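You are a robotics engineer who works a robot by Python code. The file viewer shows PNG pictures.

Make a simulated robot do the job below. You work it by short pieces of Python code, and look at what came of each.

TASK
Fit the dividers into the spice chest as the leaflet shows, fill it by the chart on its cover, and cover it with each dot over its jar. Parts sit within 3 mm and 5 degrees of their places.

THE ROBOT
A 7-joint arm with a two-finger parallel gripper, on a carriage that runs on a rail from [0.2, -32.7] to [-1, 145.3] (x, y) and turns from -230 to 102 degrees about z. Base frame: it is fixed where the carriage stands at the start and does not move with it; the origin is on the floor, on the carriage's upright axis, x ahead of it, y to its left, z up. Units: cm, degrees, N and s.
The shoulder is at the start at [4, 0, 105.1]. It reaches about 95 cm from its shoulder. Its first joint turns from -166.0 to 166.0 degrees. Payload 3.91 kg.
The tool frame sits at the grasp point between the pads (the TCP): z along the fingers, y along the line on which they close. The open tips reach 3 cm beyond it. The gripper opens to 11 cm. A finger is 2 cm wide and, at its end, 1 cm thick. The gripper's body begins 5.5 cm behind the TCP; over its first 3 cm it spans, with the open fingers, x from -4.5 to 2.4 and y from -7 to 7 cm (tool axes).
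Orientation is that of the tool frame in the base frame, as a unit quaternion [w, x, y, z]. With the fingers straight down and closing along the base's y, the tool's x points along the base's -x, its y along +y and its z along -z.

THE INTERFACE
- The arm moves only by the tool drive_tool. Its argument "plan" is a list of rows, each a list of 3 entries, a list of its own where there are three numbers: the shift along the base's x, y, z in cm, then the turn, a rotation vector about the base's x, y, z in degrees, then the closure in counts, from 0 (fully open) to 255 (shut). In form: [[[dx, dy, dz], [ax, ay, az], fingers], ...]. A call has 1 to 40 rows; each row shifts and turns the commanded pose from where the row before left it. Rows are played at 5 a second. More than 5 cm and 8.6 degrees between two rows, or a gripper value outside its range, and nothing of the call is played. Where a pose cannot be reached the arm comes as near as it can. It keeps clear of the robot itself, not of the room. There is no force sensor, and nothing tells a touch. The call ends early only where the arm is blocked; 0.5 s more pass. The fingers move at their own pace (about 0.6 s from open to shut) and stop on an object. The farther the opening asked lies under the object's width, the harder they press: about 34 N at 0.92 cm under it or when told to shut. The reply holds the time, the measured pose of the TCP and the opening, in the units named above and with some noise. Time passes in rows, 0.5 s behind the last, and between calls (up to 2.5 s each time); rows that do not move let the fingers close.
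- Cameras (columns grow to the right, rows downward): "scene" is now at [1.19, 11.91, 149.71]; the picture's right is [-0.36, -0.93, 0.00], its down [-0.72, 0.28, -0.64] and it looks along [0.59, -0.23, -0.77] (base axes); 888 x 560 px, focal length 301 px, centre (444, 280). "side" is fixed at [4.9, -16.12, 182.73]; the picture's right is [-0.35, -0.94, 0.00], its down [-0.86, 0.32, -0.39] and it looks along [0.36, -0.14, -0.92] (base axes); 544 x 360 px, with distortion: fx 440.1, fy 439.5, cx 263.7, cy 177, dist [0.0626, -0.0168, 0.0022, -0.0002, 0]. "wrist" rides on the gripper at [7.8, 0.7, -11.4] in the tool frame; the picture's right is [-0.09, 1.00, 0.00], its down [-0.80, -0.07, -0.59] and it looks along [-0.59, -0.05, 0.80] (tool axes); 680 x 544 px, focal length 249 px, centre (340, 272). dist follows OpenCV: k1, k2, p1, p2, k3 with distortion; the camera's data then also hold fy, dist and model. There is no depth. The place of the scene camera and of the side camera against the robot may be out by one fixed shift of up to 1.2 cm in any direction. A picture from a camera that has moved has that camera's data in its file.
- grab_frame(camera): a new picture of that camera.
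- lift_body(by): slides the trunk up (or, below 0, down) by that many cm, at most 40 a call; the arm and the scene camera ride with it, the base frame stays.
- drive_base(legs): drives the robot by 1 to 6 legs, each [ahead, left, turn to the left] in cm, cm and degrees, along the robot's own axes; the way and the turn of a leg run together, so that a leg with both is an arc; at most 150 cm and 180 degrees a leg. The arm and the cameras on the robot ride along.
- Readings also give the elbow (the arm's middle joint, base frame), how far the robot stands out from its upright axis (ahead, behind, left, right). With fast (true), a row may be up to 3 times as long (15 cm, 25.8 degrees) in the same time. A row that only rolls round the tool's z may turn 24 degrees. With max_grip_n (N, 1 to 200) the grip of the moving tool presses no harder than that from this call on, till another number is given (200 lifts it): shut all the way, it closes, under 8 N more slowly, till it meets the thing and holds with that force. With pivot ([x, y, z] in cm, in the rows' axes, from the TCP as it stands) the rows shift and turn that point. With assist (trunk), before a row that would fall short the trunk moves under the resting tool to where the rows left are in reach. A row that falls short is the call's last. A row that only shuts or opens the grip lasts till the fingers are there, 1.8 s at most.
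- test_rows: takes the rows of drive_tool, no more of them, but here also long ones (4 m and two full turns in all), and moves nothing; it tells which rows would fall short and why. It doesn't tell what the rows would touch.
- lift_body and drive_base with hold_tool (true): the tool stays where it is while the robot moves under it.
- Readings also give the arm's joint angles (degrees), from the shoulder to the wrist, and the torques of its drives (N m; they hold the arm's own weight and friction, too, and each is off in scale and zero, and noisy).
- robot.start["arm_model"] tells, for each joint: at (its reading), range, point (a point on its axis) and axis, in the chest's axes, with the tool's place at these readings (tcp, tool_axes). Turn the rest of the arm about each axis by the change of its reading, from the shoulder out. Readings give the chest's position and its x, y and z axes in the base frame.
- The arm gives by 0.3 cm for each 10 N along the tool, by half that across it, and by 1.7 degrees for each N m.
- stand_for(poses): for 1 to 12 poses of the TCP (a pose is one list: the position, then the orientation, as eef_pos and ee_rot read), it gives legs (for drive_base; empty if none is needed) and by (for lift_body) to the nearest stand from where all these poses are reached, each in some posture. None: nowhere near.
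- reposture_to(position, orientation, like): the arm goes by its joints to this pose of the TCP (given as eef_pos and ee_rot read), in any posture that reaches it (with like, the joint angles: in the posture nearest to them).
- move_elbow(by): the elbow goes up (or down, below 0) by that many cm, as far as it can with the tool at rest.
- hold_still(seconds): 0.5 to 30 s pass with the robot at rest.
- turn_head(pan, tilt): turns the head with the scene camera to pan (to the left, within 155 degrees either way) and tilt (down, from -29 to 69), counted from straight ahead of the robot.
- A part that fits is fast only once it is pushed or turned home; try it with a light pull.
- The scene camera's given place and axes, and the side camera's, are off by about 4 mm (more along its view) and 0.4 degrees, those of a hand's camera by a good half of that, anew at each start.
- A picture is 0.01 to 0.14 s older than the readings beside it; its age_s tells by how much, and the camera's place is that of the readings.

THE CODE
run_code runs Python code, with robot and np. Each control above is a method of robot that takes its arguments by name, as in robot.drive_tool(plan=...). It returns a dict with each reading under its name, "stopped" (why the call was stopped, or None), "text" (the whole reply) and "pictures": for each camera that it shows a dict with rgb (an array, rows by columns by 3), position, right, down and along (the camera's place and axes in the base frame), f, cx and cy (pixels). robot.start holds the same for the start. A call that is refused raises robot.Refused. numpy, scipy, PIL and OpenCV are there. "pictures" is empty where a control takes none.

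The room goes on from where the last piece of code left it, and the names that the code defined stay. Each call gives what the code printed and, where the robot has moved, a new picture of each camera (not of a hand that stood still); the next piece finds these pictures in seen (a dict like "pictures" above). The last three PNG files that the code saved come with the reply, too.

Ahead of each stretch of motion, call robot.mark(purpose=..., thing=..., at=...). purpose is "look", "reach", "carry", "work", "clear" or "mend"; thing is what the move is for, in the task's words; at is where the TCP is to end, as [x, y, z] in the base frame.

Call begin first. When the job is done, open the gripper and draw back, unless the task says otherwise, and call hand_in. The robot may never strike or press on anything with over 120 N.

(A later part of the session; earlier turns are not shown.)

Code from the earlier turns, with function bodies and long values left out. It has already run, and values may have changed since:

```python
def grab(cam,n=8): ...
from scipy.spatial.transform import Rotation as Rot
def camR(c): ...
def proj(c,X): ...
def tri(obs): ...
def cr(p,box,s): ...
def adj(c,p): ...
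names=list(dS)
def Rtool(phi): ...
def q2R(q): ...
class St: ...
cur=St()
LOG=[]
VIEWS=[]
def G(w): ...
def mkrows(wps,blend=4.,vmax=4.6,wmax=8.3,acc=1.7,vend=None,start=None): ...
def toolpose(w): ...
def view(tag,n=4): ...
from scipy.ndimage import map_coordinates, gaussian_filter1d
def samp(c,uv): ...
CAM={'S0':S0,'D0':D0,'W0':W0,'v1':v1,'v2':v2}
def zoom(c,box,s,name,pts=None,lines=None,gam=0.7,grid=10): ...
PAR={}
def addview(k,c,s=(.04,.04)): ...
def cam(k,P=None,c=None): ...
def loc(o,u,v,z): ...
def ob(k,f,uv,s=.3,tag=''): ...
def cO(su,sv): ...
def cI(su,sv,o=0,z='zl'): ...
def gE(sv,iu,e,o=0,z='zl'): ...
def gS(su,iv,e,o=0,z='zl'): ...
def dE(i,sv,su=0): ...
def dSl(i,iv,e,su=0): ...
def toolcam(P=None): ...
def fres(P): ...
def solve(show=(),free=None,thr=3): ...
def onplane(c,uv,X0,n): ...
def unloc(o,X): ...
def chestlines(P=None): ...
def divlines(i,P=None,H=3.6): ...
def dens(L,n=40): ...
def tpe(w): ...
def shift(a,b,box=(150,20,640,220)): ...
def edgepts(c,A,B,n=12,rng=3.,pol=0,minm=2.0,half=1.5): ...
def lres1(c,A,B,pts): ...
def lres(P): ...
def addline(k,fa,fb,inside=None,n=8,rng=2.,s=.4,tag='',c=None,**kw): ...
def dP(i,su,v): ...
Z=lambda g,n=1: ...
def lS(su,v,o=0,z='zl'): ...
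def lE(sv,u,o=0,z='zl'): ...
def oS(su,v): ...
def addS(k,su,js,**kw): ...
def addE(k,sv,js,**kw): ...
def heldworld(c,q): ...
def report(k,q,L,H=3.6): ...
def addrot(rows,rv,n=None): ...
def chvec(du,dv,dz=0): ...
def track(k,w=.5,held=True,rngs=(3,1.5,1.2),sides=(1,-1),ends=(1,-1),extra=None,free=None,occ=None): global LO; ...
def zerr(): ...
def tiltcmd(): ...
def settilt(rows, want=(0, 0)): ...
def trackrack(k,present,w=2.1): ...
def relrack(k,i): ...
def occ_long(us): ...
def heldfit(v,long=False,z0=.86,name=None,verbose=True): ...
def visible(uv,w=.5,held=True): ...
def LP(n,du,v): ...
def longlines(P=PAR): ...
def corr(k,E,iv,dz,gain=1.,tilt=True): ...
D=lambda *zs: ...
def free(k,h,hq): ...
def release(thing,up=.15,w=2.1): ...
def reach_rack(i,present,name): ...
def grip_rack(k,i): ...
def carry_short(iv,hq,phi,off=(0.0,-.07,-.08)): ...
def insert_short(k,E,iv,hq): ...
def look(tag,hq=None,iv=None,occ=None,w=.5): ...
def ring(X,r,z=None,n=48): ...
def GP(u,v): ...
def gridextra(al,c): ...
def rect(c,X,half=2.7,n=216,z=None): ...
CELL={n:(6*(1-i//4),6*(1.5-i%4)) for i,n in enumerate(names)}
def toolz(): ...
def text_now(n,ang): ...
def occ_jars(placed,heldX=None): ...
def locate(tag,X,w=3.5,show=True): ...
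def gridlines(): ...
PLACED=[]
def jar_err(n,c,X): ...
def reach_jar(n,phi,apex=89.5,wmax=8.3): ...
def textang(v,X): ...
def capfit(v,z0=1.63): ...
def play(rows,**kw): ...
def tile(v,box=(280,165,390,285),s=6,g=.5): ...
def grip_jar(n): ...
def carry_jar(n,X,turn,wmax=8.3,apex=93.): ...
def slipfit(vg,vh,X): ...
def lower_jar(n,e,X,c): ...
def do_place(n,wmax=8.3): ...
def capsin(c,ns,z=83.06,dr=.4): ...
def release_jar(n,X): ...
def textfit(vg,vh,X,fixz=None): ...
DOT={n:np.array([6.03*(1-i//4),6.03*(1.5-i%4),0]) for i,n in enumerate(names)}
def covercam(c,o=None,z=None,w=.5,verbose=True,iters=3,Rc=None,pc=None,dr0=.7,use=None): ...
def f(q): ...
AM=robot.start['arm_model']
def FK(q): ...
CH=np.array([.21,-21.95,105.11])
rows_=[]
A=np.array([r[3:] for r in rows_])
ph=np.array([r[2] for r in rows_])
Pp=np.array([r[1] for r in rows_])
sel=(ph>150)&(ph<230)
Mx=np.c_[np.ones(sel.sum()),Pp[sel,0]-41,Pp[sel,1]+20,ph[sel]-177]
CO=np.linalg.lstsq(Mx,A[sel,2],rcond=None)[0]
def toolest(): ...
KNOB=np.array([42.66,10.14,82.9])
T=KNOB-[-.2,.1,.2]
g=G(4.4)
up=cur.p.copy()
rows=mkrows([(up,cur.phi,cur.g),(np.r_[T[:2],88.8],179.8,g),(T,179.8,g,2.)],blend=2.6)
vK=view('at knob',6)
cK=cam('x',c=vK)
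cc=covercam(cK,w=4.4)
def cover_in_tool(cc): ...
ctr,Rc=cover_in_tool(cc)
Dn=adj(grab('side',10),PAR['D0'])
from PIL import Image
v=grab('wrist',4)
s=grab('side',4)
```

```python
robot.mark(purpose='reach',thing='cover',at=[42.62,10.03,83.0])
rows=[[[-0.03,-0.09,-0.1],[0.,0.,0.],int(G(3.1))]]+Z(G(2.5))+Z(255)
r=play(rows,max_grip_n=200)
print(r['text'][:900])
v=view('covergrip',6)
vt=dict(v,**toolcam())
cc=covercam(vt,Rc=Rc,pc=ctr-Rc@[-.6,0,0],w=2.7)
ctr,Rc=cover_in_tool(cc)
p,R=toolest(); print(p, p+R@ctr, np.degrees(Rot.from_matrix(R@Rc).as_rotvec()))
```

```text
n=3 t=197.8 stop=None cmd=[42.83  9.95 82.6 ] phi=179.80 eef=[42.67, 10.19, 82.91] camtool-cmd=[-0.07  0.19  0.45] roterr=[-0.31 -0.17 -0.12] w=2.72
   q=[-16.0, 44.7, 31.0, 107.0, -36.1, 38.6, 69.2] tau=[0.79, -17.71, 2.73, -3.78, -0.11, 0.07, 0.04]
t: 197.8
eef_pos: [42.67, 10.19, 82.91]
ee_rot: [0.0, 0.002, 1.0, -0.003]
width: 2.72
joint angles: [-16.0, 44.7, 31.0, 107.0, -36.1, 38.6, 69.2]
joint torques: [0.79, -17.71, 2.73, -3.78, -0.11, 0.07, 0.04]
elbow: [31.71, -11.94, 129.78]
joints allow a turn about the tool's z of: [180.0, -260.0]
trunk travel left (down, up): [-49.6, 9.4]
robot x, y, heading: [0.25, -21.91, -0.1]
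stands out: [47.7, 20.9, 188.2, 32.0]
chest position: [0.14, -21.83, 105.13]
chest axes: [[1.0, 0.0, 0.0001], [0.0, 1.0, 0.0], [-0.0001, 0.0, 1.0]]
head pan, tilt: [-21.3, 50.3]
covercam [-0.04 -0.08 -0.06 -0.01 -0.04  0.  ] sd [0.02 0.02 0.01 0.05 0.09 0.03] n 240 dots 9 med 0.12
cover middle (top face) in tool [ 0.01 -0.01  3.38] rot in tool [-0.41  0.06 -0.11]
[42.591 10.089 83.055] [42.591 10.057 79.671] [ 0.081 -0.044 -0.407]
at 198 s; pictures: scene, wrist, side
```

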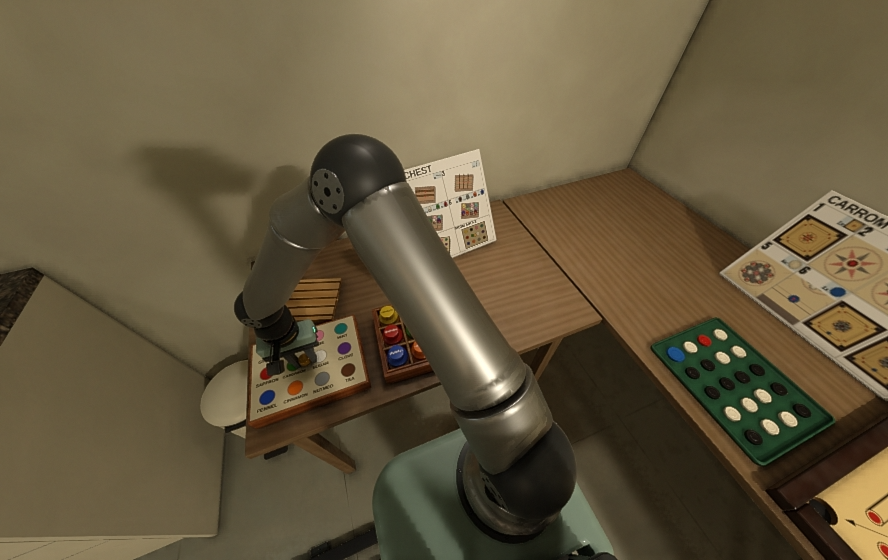

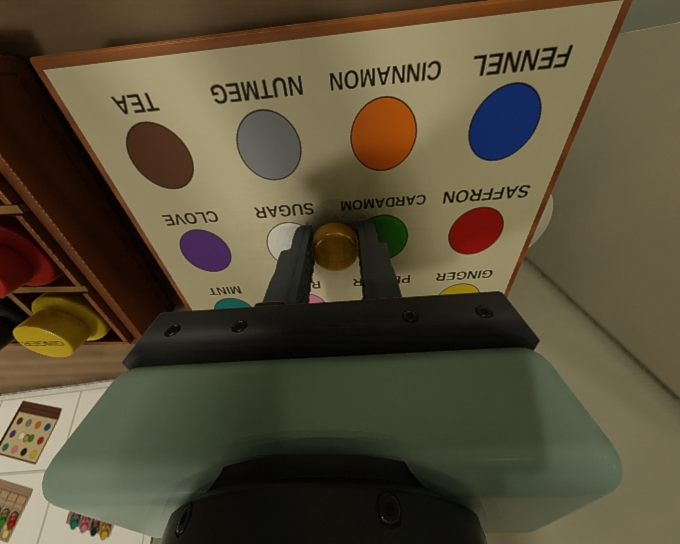

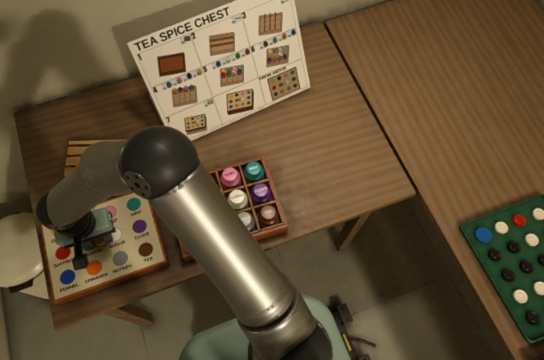

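```python
ch=PAR['chest']
tgt=np.array([ch[0]+.15,ch[1]-.15,89.2])
robot.mark(purpose='carry',thing='cover',at=[ch[0],ch[1],87.1])
rows=mkrows([([cur.p[0],cur.p[1],93.2],179.8,255,2.6),([tgt[0],tgt[1],93.2],176.6,255,3.6),(tgt,176.6,255,1.8)],blend=[4.,2.6],acc=1.0)
P=cur.p+np.cumsum([r[0] for r in rows],axis=0); print(P.round(1))
r=play(rows+Z(255))
v=view('coverhover',6)
vt=dict(v,**toolcam())
cc=covercam(vt,Rc=Rc,pc=ctr-Rc@[-.6,0,0],w=2.7)
ctr,Rc=cover_in_tool(cc)
p,R=toolest(); print(p, p+R@ctr, np.degrees(Rot.from_matrix(R@Rc).as_rotvec()))
```

```text
[[ 42.8  10.   83.3]
 [ 42.8  10.   85. ]
 [ 42.8  10.   87.4]
 [ 42.8   9.9  89.9]
 [ 42.8   8.8  92.4]
 [ 42.6   5.7  93.2]
 [ 42.4   2.3  93.2]
 [ 42.3  -1.2  93.2]
 [ 42.1  -4.6  93.2]
 [ 41.9  -8.1  93.2]
 [ 41.7 -11.5  93.2]
 [ 41.6 -14.9  93.2]
 [ 41.4 -18.3  93.2]
 [ 41.3 -20.1  91.6]
 [ 41.3 -20.2  89.9]
 [ 41.3 -20.2  89.2]]
n=17 t=201.4 stop=None cmd=[ 41.28 -20.21  89.2 ] phi=176.60 eef=[40.95, -20.16, 89.32] camtool-cmd=[-0.21  0.12  0.15] roterr=[-0.09  0.01 -0.07] w=2.72
   q=[28.3, 23.2, 34.9, 131.8, -26.0, 31.4, 30.4] tau=[-0.02, -13.92, 2.41, -4.56, -0.05, 0.09, -0.01]
covercam [-0.   -0.    0.    0.   -0.01 -0.  ] sd [0.02 0.02 0.01 0.05 0.09 0.03] n 240 dots 9 med 0.13
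cover middle (top face) in tool [ 0.01 -0.01  3.39] rot in tool [-0.41  0.06 -0.11]
[ 41.021 -20.094  89.36 ] [ 41.018 -20.114  85.974] [ 0.301  0.001 -3.274]
at 201 s; pictures: scene, wrist, side
```

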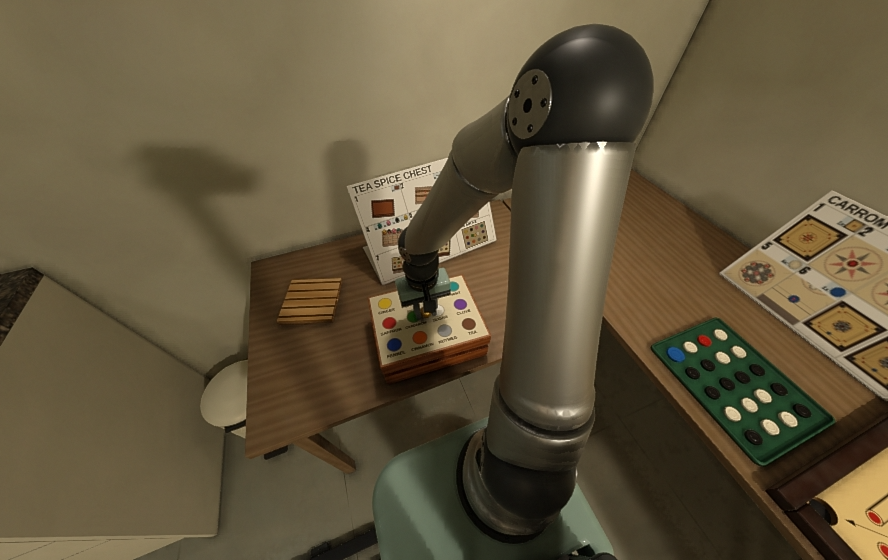

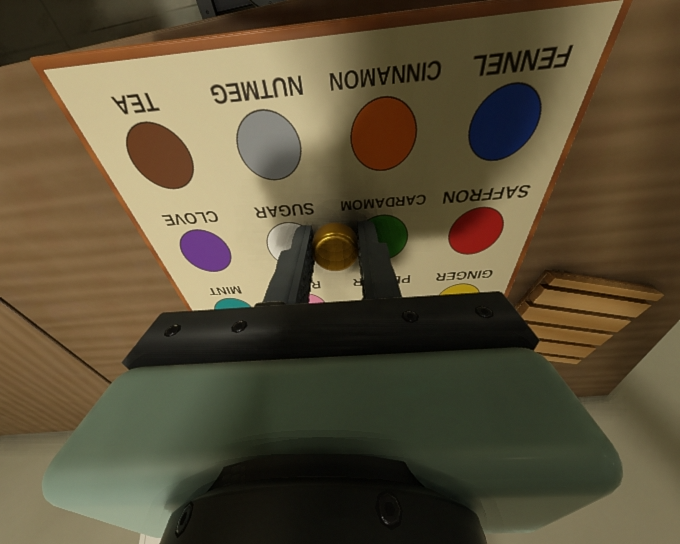

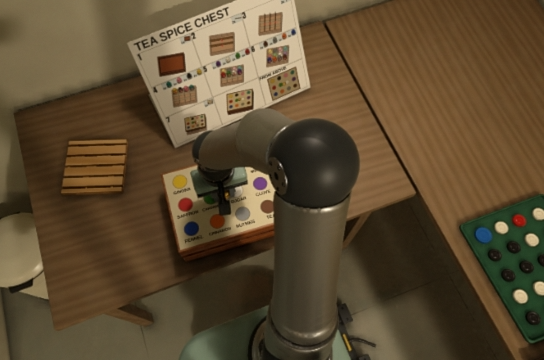

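```python
s=grab('scene',12)
zoom(s,(355,265,505,395),7,'s.png')
d=adj(grab('side',12),PAR['D0'])
zoom(d,(150,150,290,275),7,'d.png')
print(p+R@(ctr+Rc@[0,0,-3.4]))
```

```text
[ 41.018 -20.096  82.574]
at 201 s; pictures: s.png, d.png
```

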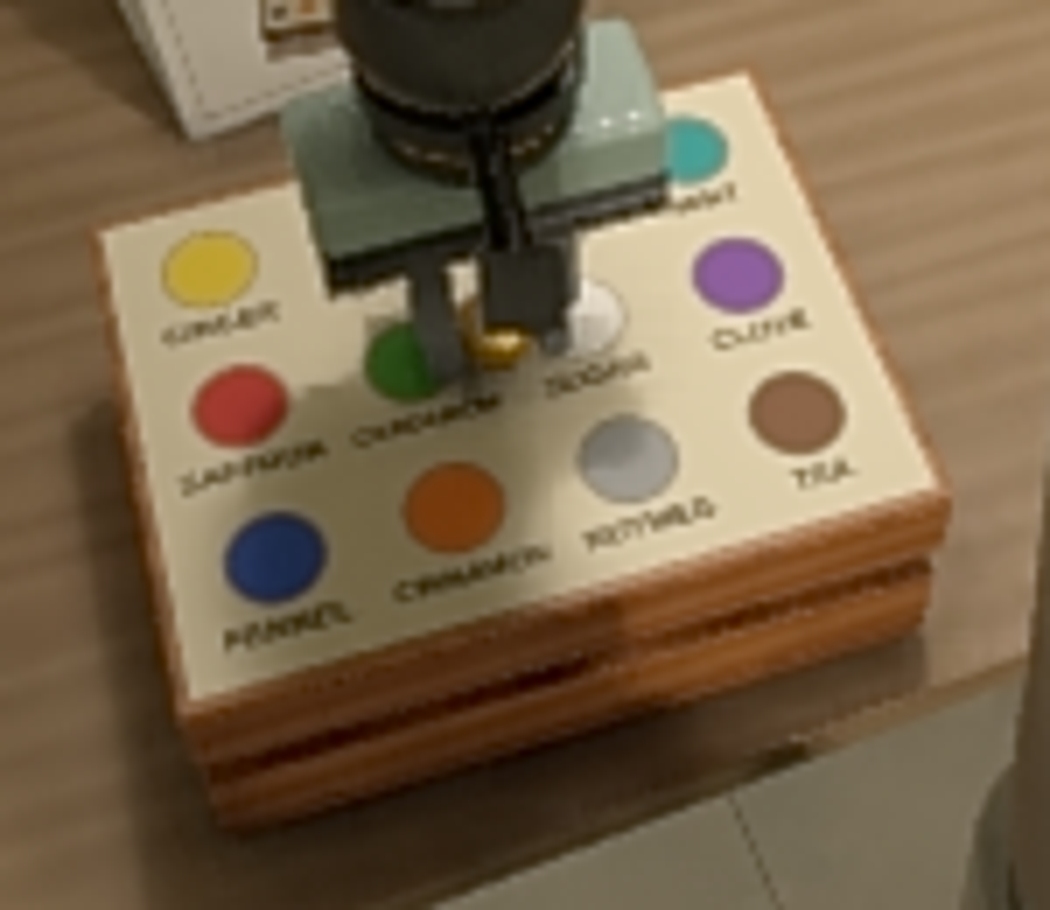

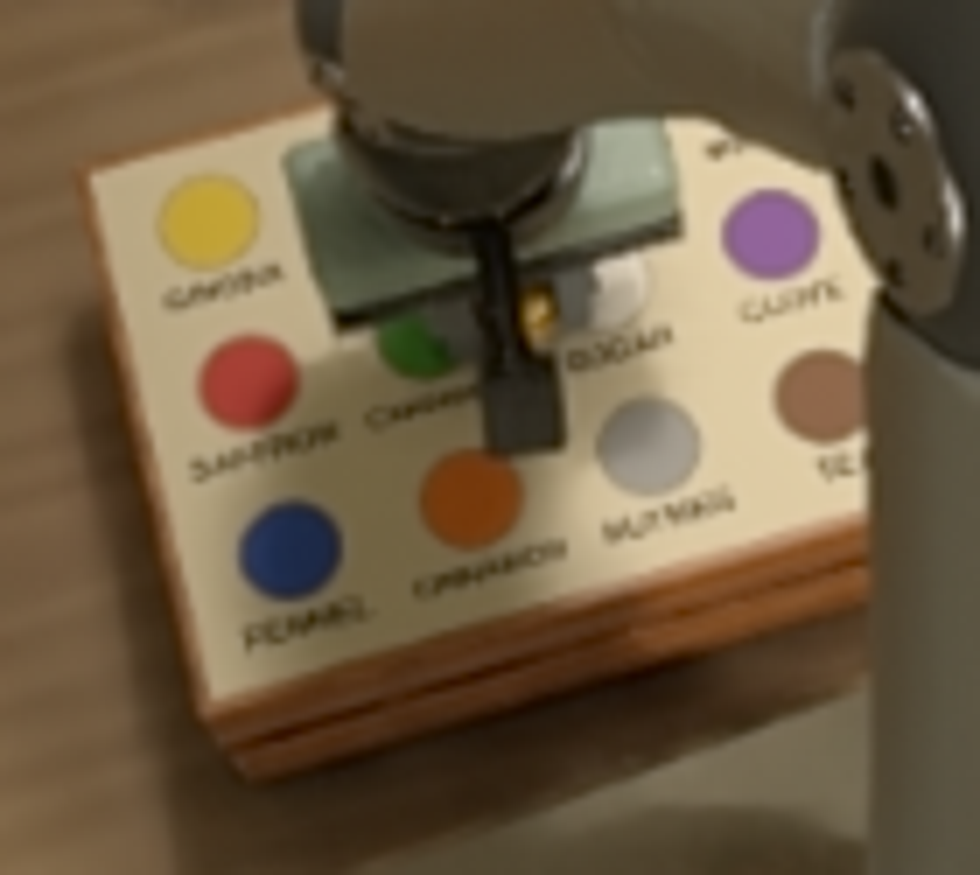

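```python
robot.mark(purpose='carry',thing='cover',at=[ch[0],ch[1],87.1])
rows=[[[0.07,0.03,-0.45],[-0.15,0,-0.07],255],[[0.04,0.02,-0.55],[-0.15,0,-0.06],255],[[0,0,-0.5],[0,0,0],255],[[0,0,-0.4],[0,0,0],255],[[0,0,-0.25],[0,0,0],255],[[0,0,-0.15],[0,0,0],255]]
r=play(rows)
def chk(tag):
    global ctr,Rc,p,R
    v=view(tag,6); vt=dict(v,**toolcam())
    cc=covercam(vt,Rc=Rc,pc=ctr-Rc@[-.6,0,0],w=2.7)
    ctr,Rc=cover_in_tool(cc)
    p,R=toolest(); print('tool',p,'cover',p+R@ctr, np.degrees(Rot.from_matrix(R@Rc).as_rotvec()))
chk('coverdown')
s=grab('scene',12)
zoom(s,(355,265,505,395),7,'s.png')
```

```text
n=6 t=202.7 stop=None cmd=[ 41.39 -20.16  86.9 ] phi=176.47 eef=[41.2, -20.16, 87.27] camtool-cmd=[-0.19 -0.04  0.62] roterr=[-0.32 -0.13  0.1 ] w=2.72
   q=[25.2, 26.0, 31.7, 131.9, -29.2, 28.7, 33.3] tau=[-0.13, -11.62, 1.25, -3.84, -0.12, -0.04, 0.15]
covercam [ 0.   -0.02 -0.    0.08  0.    0.  ] sd [0.02 0.02 0.01 0.05 0.09 0.03] n 242 dots 9 med 0.12
cover middle (top face) in tool [ 0.01 -0.01  3.38] rot in tool [-0.32  0.06 -0.11]
tool [ 41.16  -20.038  87.36 ] cover [ 41.158 -20.065  83.977] [ 0.102 -0.034 -3.219]
at 203 s; pictures: scene, wrist, side, s.png
```

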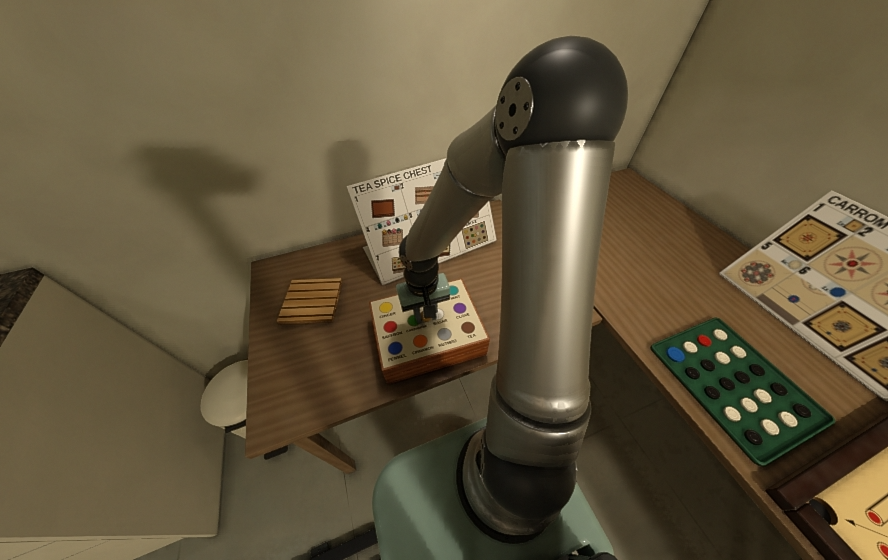

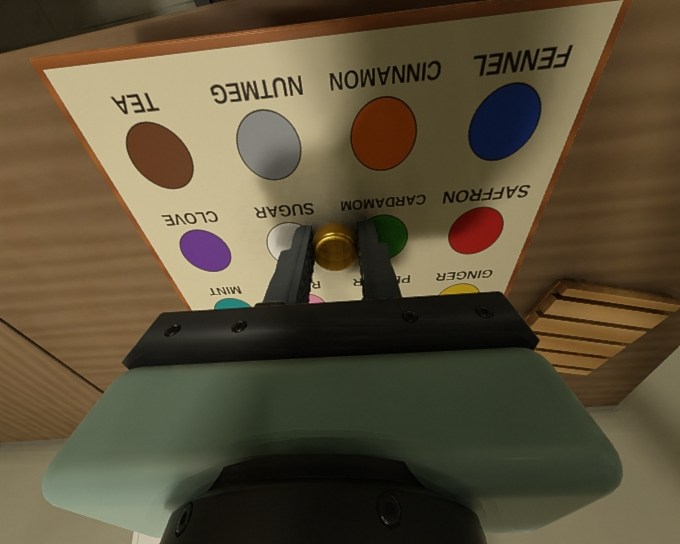

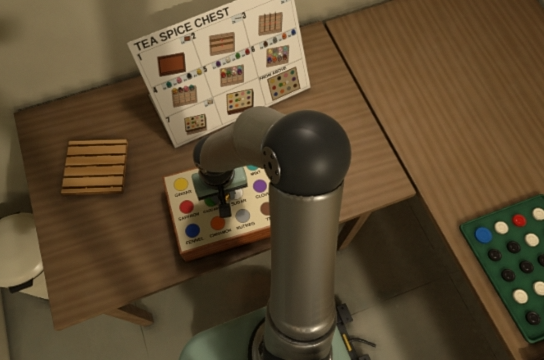

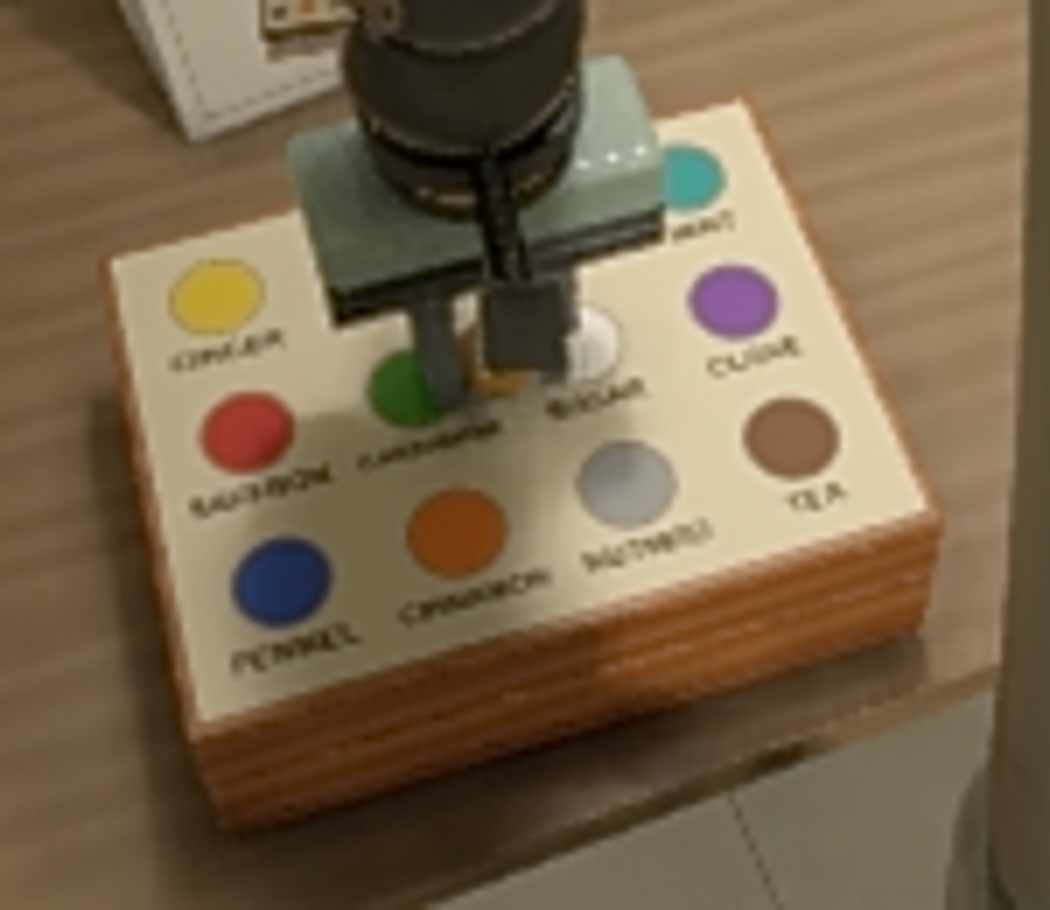

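```python
robot.mark(purpose='work',thing='cover',at=[ch[0],ch[1],87.1])
r=play([[[0,0,-0.3],[0,0,0],255],[[0,0,-0.3],[0,0,0],255]])
chk('coverpress')
s2=grab('scene',12)
zoom(s2,(355,265,505,395),7,'s.png')
```

```text
n=2 t=203.3 stop=None cmd=[ 41.39 -20.16  86.3 ] phi=176.47 eef=[41.2, -20.16, 87.27] camtool-cmd=[-0.19 -0.04  1.22] roterr=[-0.32 -0.17  0.1 ] w=2.72
   q=[25.1, 26.1, 31.5, 131.8, -29.3, 28.6, 33.4] tau=[-0.18, -6.46, 0.01, -1.15, -0.12, -0.65, 0.04]
covercam [-0.   -0.   -0.    0.01 -0.02  0.  ] sd [0.02 0.02 0.01 0.05 0.09 0.03] n 242 dots 9 med 0.1
cover middle (top face) in tool [ 0.01 -0.01  3.38] rot in tool [-0.31  0.08 -0.11]
tool [ 41.223 -20.081  87.323] cover [ 41.224 -20.11   83.941] [ 0.054 -0.09  -3.305]
at 203 s; pictures: scene, wrist, side, s.png
```

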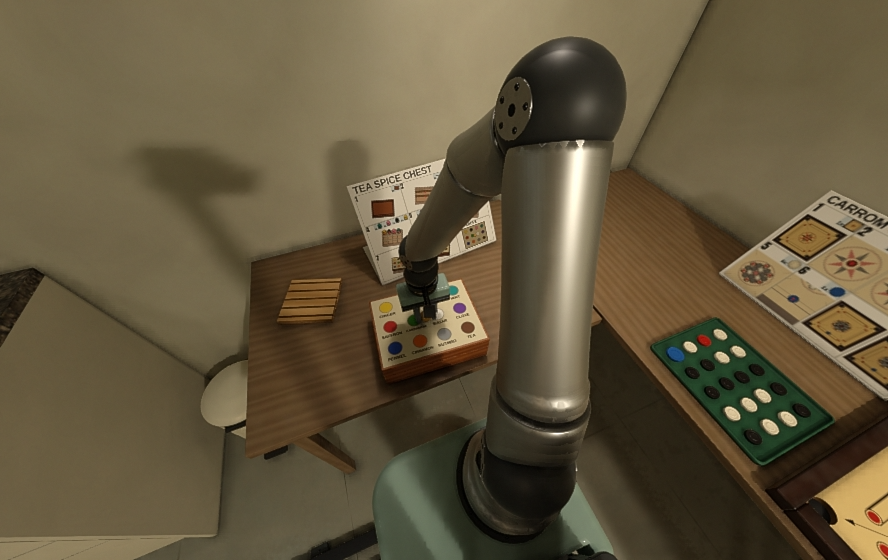

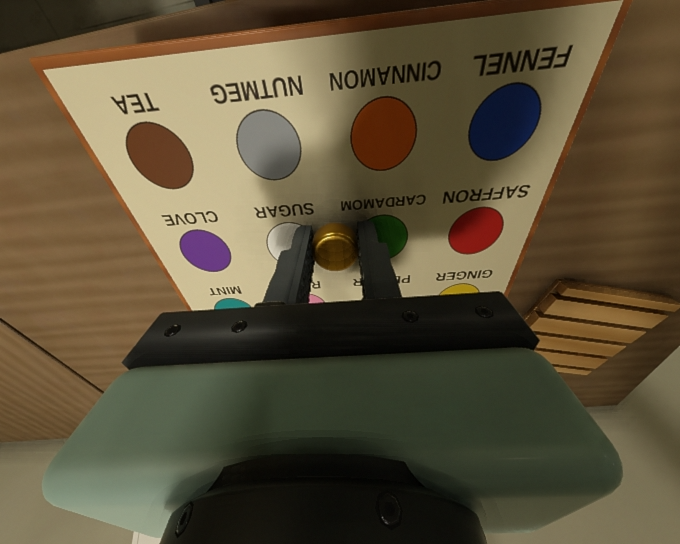

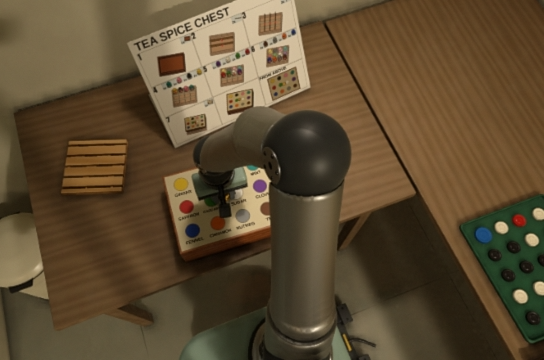

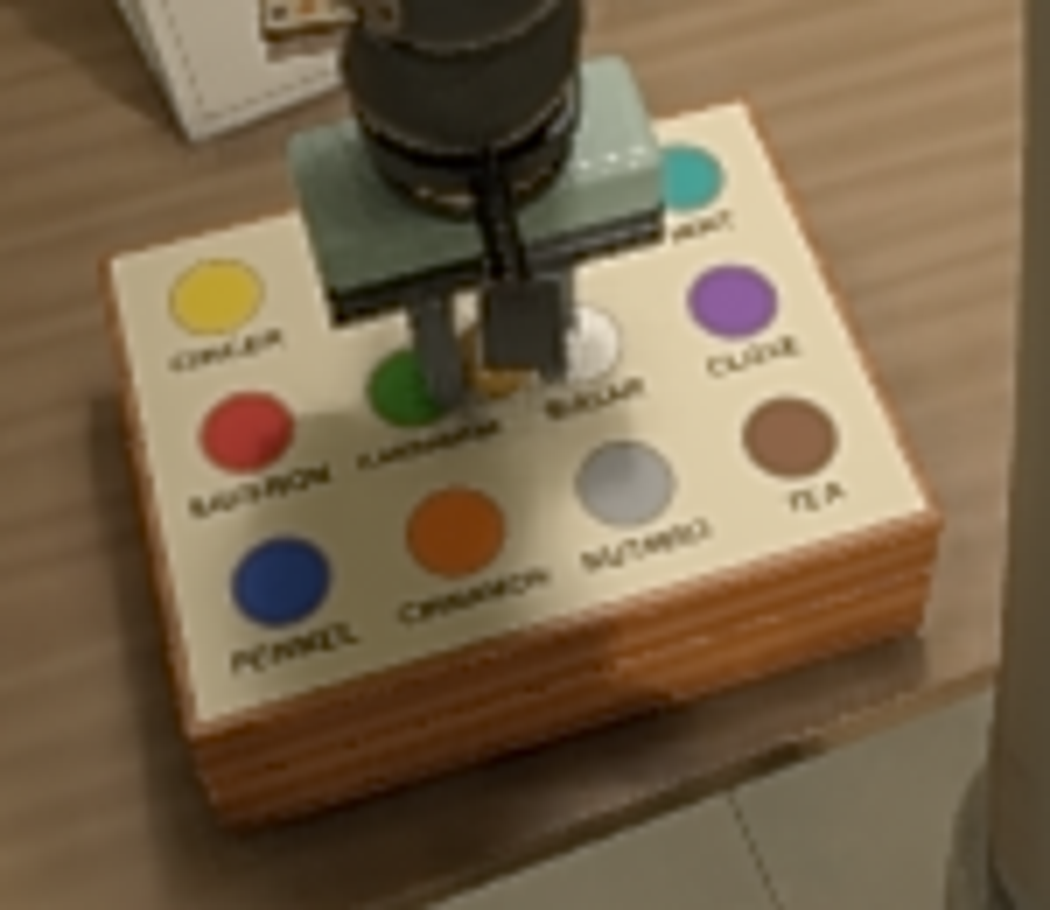

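```python
print({k:np.round(PAR[k],2) for k in('AB','ab0','lt','zw','zl','zf')})
def box(a,b,z): return np.array([loc(PAR['chest'],u*a,v*b,z) for u,v in[(1,1),(1,-1),(-1,-1),(-1,1),(1,1)]])
v=VIEWS[119]; c=cam('x',c=v)
cc=covercam(c,w=2.7)
o=PAR['cover']; Rz=Rot.from_euler('z',o[2],degrees=True).as_matrix()
c2=dict(cc); c2['position']=Rz@cc['position']+np.r_[o[:2],PAR['coverz'][0]]; c2['right'],c2['down'],c2['along']=camR(cc)@Rz.T
zoom(c,(0,30,200,380),4,'a0.png',gam=.45)
zoom(c,(0,30,200,380),4,'a1.png',gam=.45,lines=[box(9.93,12.89,76.1)[[3,4]],box(9.93,12.89,80.37)[[3,4]],box(9.09,12.06,80.86)[[3,4]],box(9.09,12.06,80.37)[[3,4]]])
a=Image.open('a0.png'); b=Image.open('a1.png'); im=Image.new('RGB',(a.width*2,a.height)); im.paste(a,(0,0)); im.paste(b,(a.width,0)); im.save('a.png')
import os; os.remove('a0.png'); os.remove('a1.png')
```

```text
{'AB': array([ 9.93, 12.89]), 'ab0': array([ 8.77, 11.74]), 'lt': array([0.31]), 'zw': array([80.12]), 'zl': array([80.86]), 'zf': array([77.09])}
covercam [-0.11  0.12  0.02 -0.1   0.12 -0.01] sd [0.02 0.02 0.01 0.05 0.09 0.03] n 240 dots 9 med 0.11
at 203 s; pictures: a.png
```

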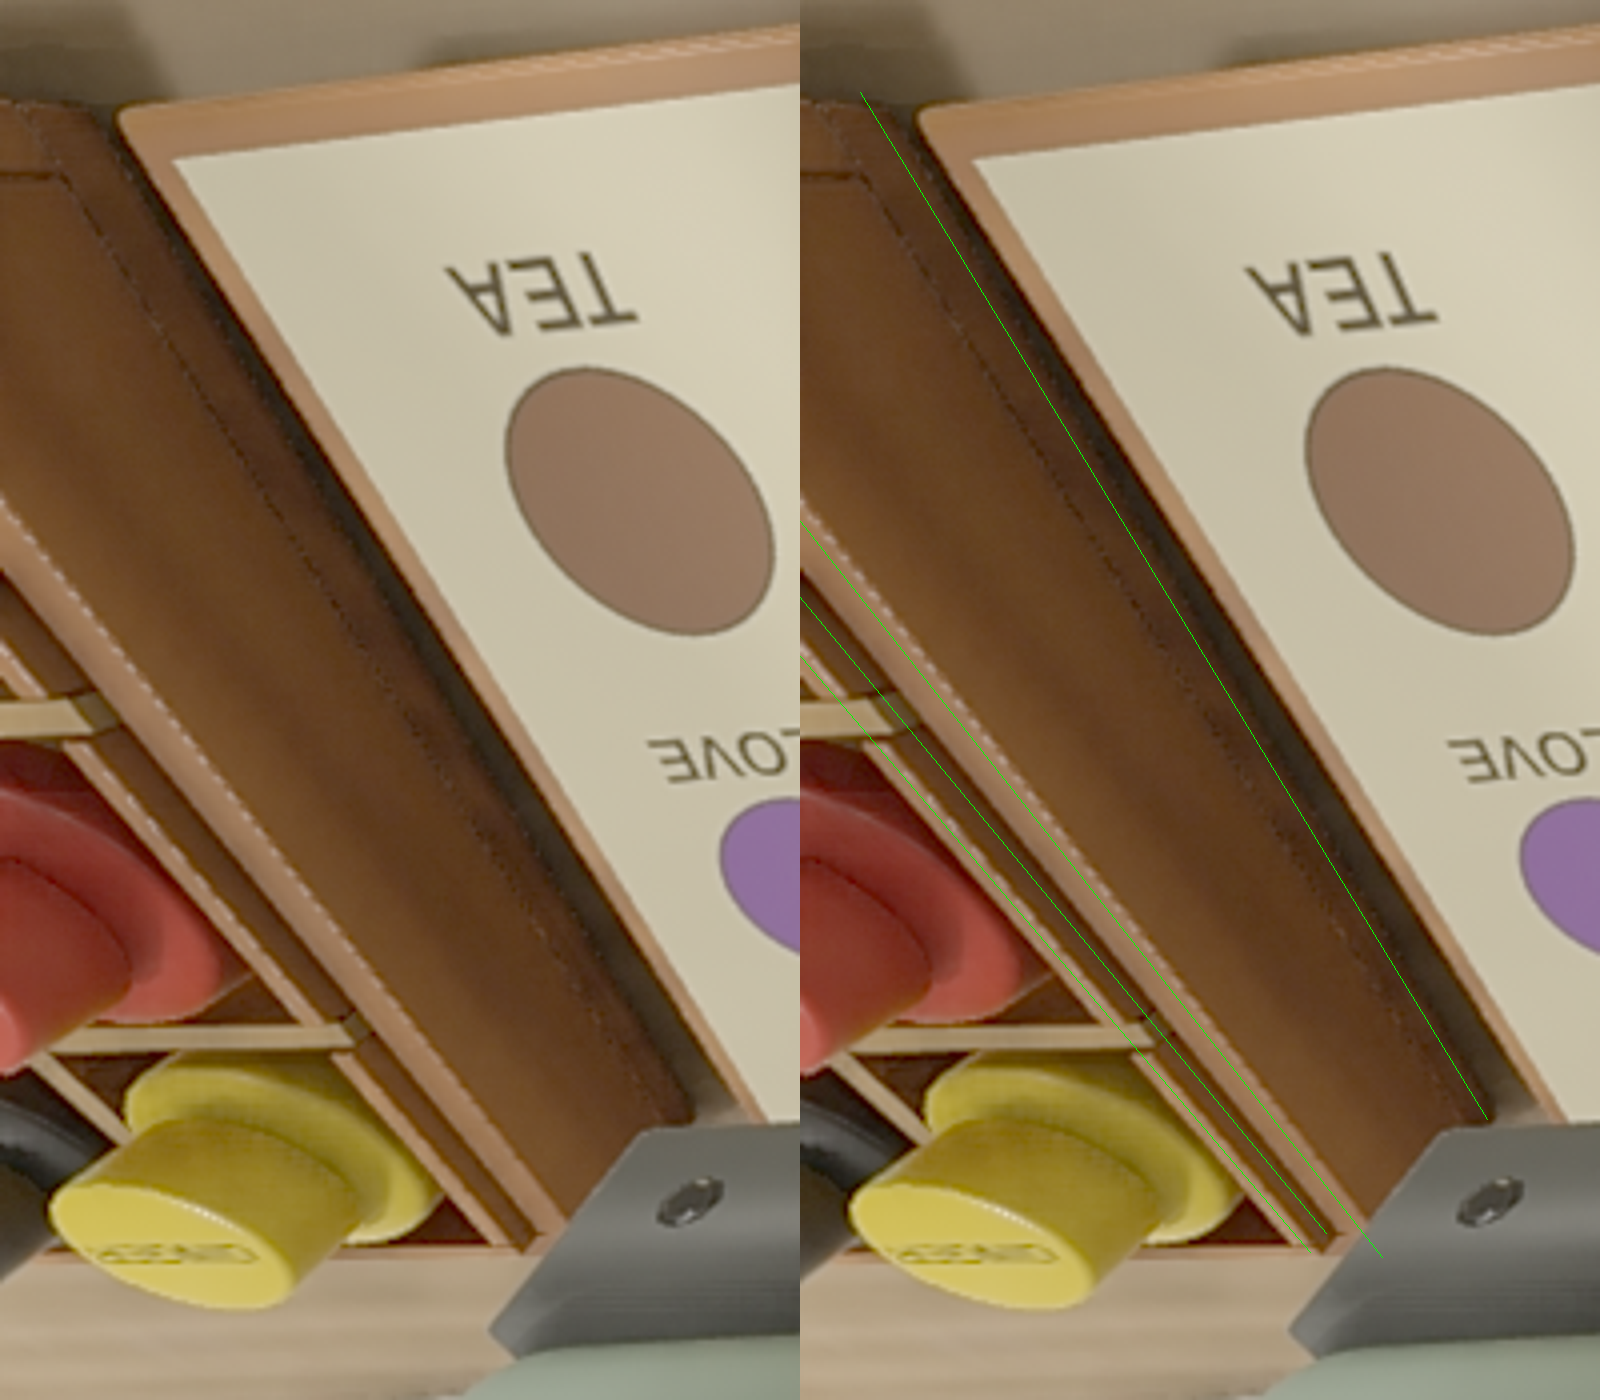

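```python
from PIL import ImageDraw
def rect(c,vv,us,zs,side=1):
    W=np.array([[loc(PAR['chest'],u,side*vv,z) for u in us] for z in zs]).reshape(-1,3)
    return samp(c,proj(c,W)).reshape(len(zs),len(us),3)
zs=np.arange(82.5,75,-.01); us=np.arange(-6,6,.02)
ims=[]
for c_,nm in[(c,'toolpose'),(c2,'covercam')]:
    A=rect(c_,12.89,us,zs); ims.append(A)
    pr=A[:,100:400].mean(1).mean(1); g=gaussian_filter1d(pr,3,order=1)
    from scipy.signal import find_peaks
    pk,_=find_peaks(np.abs(g),height=.08)
    print(nm,c_['position'].round(2),[(round(zs[i],2),round(g[i],2)) for i in pk])
    pk,_=find_peaks(-gaussian_filter1d(pr,3),prominence=.5); print(' dark',[round(zs[i],2) for i in pk])
    pk,_=find_peaks(gaussian_filter1d(pr,3),prominence=.5); print(' bright',[round(zs[i],2) for i in pk])
im=Image.fromarray((255*(np.clip(np.hstack(ims),0,255)/255)**.45).astype(np.uint8)); d=ImageDraw.Draw(im)
for z in np.arange(75.5,82.6,.5):
    y=(82.5-z)*100; d.line([590,y,610,y],fill=(0,255,0)); d.text((612,y-5),str(z),fill=(0,255,0))
im.save('a.png')
```

```text
toolpose [35.09 11.16 94.19] [(np.float64(81.86), np.float32(-0.48)), (np.float64(81.6), np.float32(4.0)), (np.float64(81.44), np.float32(0.52)), (np.float64(81.33), np.float32(-4.06)), (np.float64(81.16), np.float32(-0.51)), (np.float64(80.89), np.float32(-0.3)), (np.float64(80.73), np.float32(3.12)), (np.float64(80.52), np.float32(0.49)), (np.float64(80.29), np.float32(0.78)), (np.float64(80.16), np.float32(-3.3)), (np.float64(79.58), np.float32(-0.08)), (np.float64(79.23), np.float32(-0.08)), (np.float64(79.01), np.float32(-0.1)), (np.float64(76.82), np.float32(-0.16)), (np.float64(76.05), np.float32(-0.15)), (np.float64(75.84), np.float32(-0.14)), (np.float64(75.08), np.float32(1.82))]
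 dark [np.float64(81.71), np.float64(80.84), np.float64(75.73)]
 bright [np.float64(81.41), np.float64(80.25)]
covercam [34.97 11.28 94.21] [(np.float64(81.83), np.float32(-0.52)), (np.float64(81.57), np.float32(4.08)), (np.float64(81.42), np.float32(0.51)), (np.float64(81.3), np.float32(-3.98)), (np.float64(81.14), np.float32(-0.5)), (np.float64(80.86), np.float32(-0.31)), (np.float64(80.71), np.float32(3.12)), (np.float64(80.49), np.float32(0.48)), (np.float64(80.26), np.float32(0.78)), (np.float64(80.13), np.float32(-3.28)), (np.float64(79.55), np.float32(-0.08)), (np.float64(79.19), np.float32(-0.08)), (np.float64(78.98), np.float32(-0.1)), (np.float64(76.78), np.float32(-0.16)), (np.float64(76.01), np.float32(-0.15)), (np.float64(75.8), np.float32(-0.13)), (np.float64(75.07), np.float32(1.62))]
 dark [np.float64(81.69), np.float64(80.81), np.float64(75.69)]
 bright [np.float64(82.36), np.float64(81.39), np.float64(80.22)]
at 203 s; pictures: a.png
```

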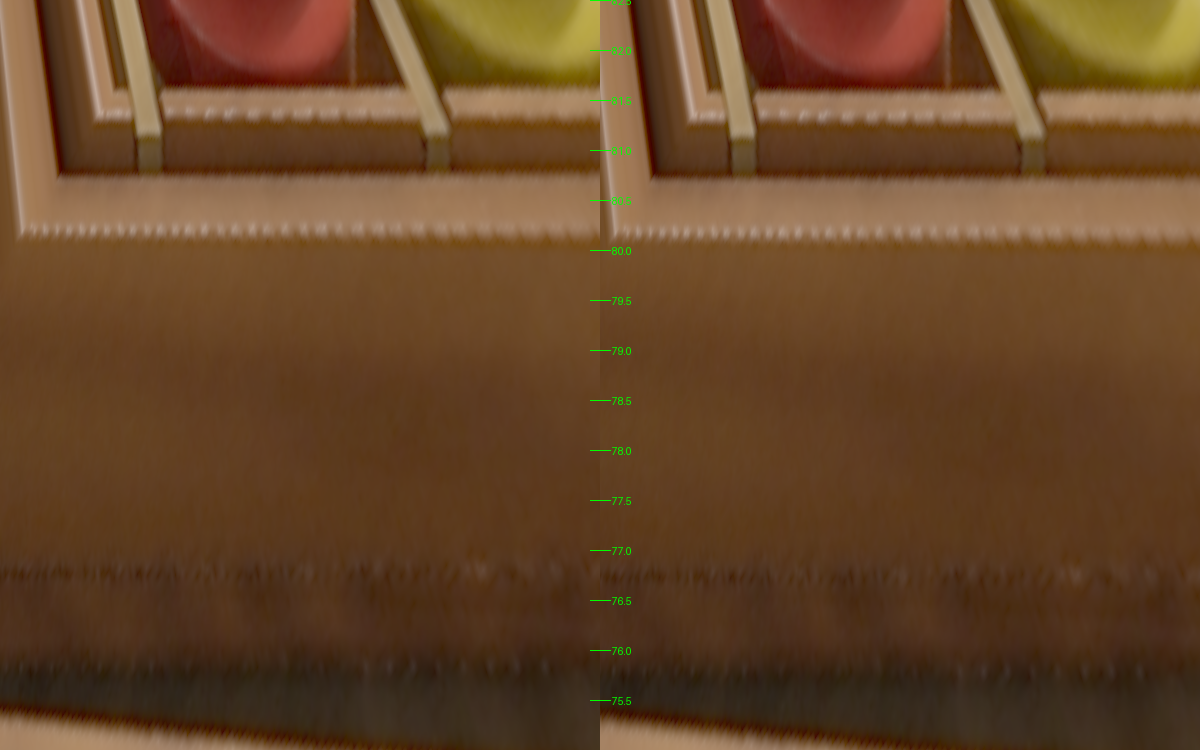

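```python
end=np.array([39.5,-20.2,103.])
robot.mark(purpose='clear',thing='cover',at=list(end))
rows=[[[0,0,0.45],[0,0,0],255],[[0,0,0.35],[0,0,0],int(G(2.3))],[[0,0,0.05],[0,0,0],int(G(2.9))],[[0,0,0.05],[0,0,0],int(G(3.7))],[[0,0,0.1],[0,0,0],int(G(4.6))]]
p1=cur.p+np.sum([r[0] for r in rows],axis=0)
rows+=mkrows([(p1+[0,0,5.5],cur.phi,G(8),3.),(end,cur.phi,0,4.)],blend=3.,start=(p1,cur.phi,G(4.6)))
r=play(rows)
v=view('final',8); c=cam('x',c=v)
o=loc(PAR['chest'],.6,0,0); o=np.array([o[0],o[1],PAR['chest'][2]])
cc=covercam(c,o=o,z=83.94,w=11,iters=4)
# cover pose in base from this view
Rb=camR(c).T@camR(cc); pb=c['position']-Rb@cc['position']+Rb@[-.6,0,0]
print('cover middle',pb.round(2),'rot',np.degrees(Rot.from_matrix(Rb).as_rotvec()).round(2),'chest',PAR['chest'].round(2))
s3=grab('scene',12)
zoom(s3,(355,265,505,395),7,'s.png')
```

```text
n=12 t=206.8 stop=None cmd=[ 39.5 -20.2 103. ] phi=176.47 eef=[39.3, -20.14, 103.14] camtool-cmd=[-0.13  0.01  0.17] roterr=[-0.55 -0.11 -0.16] w=10.97
   q=[39.3, 1.7, 43.1, 127.2, -2.2, 51.6, 8.8] tau=[-0.05, -6.62, -0.37, -6.47, -0.09, 0.12, 0.1]
covercam [ 0.04  0.22 -0.03 -0.13  0.33 -0.14] sd [0.09 0.07 0.03 0.12 0.17 0.03] n 275 dots 8 med 0.16
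cover middle [ 41.26 -20.2   84.03] rot [ 0.12 -0.34 -3.26] chest [ 41.13 -20.06  -3.4 ]
at 207 s; pictures: scene, wrist, side, s.png
```

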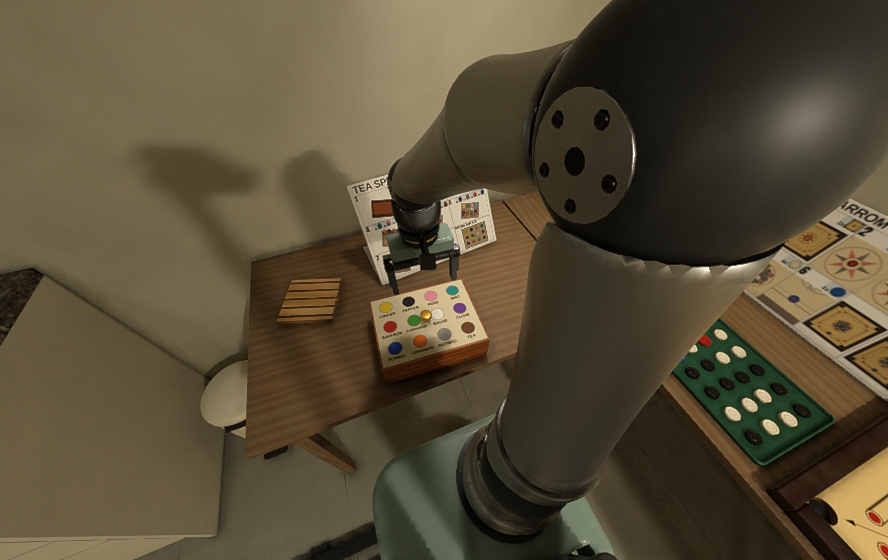

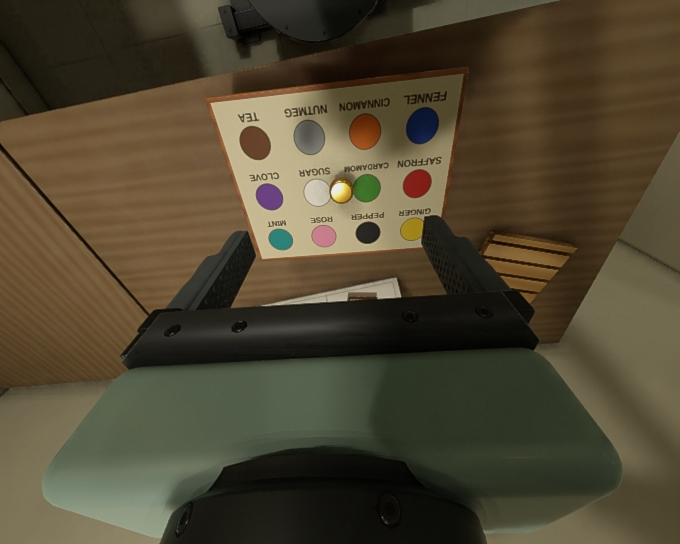

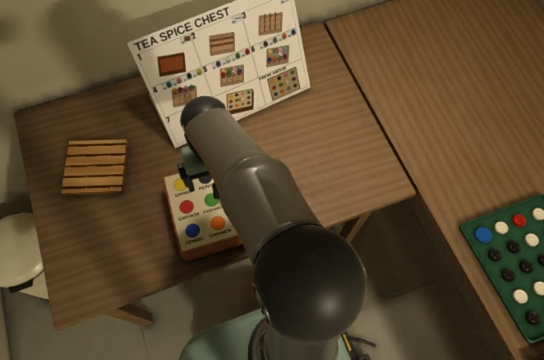

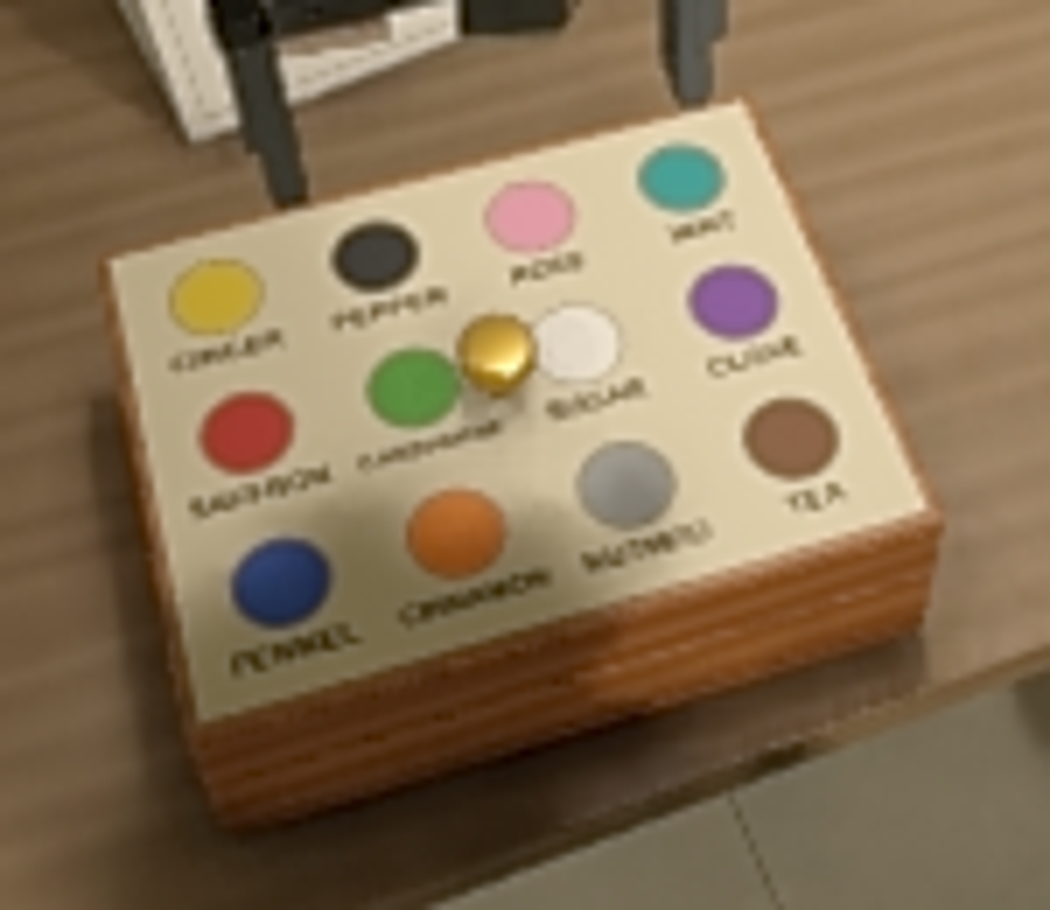

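```python
def top(c,z):
    us=np.arange(10.5,-10.5,-.04); vs=np.arange(13.5,-13.5,-.04)
    U,V=np.meshgrid(us,vs,indexing='ij'); a=np.radians(PAR['chest'][2])
    W=np.c_[(PAR['chest'][0]+np.cos(a)*U-np.sin(a)*V).ravel(),(PAR['chest'][1]+np.sin(a)*U+np.cos(a)*V).ravel(),np.full(U.size,z)]
    return (255*(np.clip(samp(c,proj(c,W)).reshape(*U.shape,3),0,255)/255)**.7).astype(np.uint8)
Image.fromarray(np.hstack([top(cam('x',c=VIEWS[117]),83.08),top(cam('x',c=VIEWS[-1]),83.94)])).save('a.png')
import cv2
f=lambda s:np.float32(np.clip(s.get('f32',s['rgb']),0,255)).mean(2)[335:385,375:495]
print('shift of the cover on release, px',cv2.phaseCorrelate(f(s2),f(s3))[0])
print({k:np.round(v,2) for k,v in PLACED.items()} if hasattr(PLACED,'items') else PLACED)
```

```text
shift of the cover on release, px (0.07748994503175055, 0.1081668312248425)
['mint', 'rose', 'pepper', 'ginger', 'clove', 'sugar', 'cardamom', 'saffron', 'tea', 'cinnamon', 'nutmeg', 'fennel']
at 207 s; pictures: a.png
```

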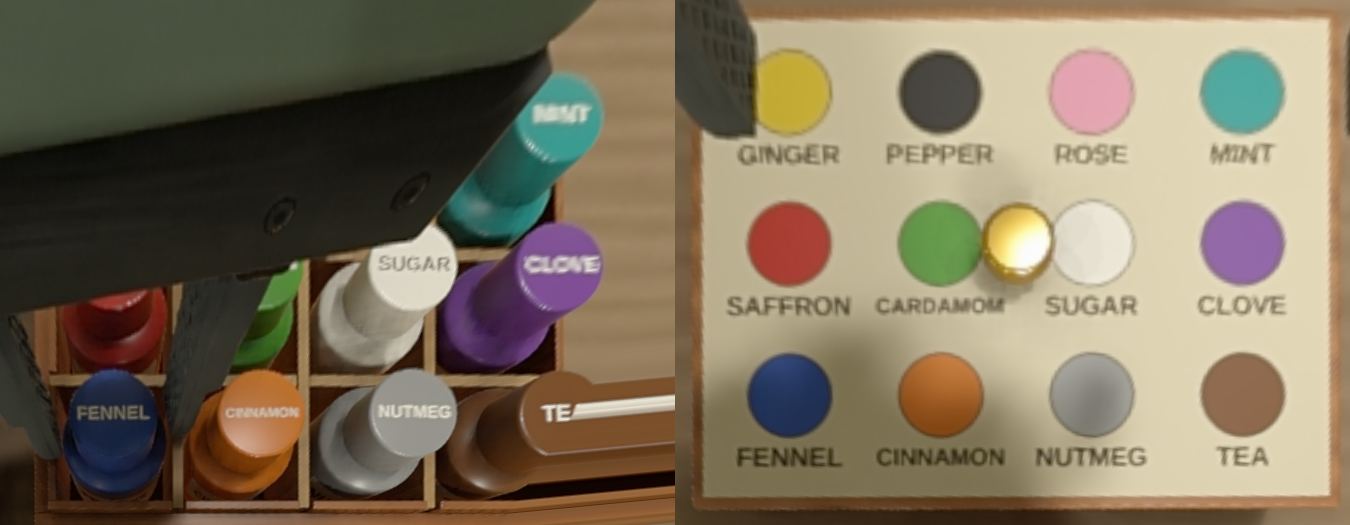

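Request:
hand_in()

```text
Handed in.
```

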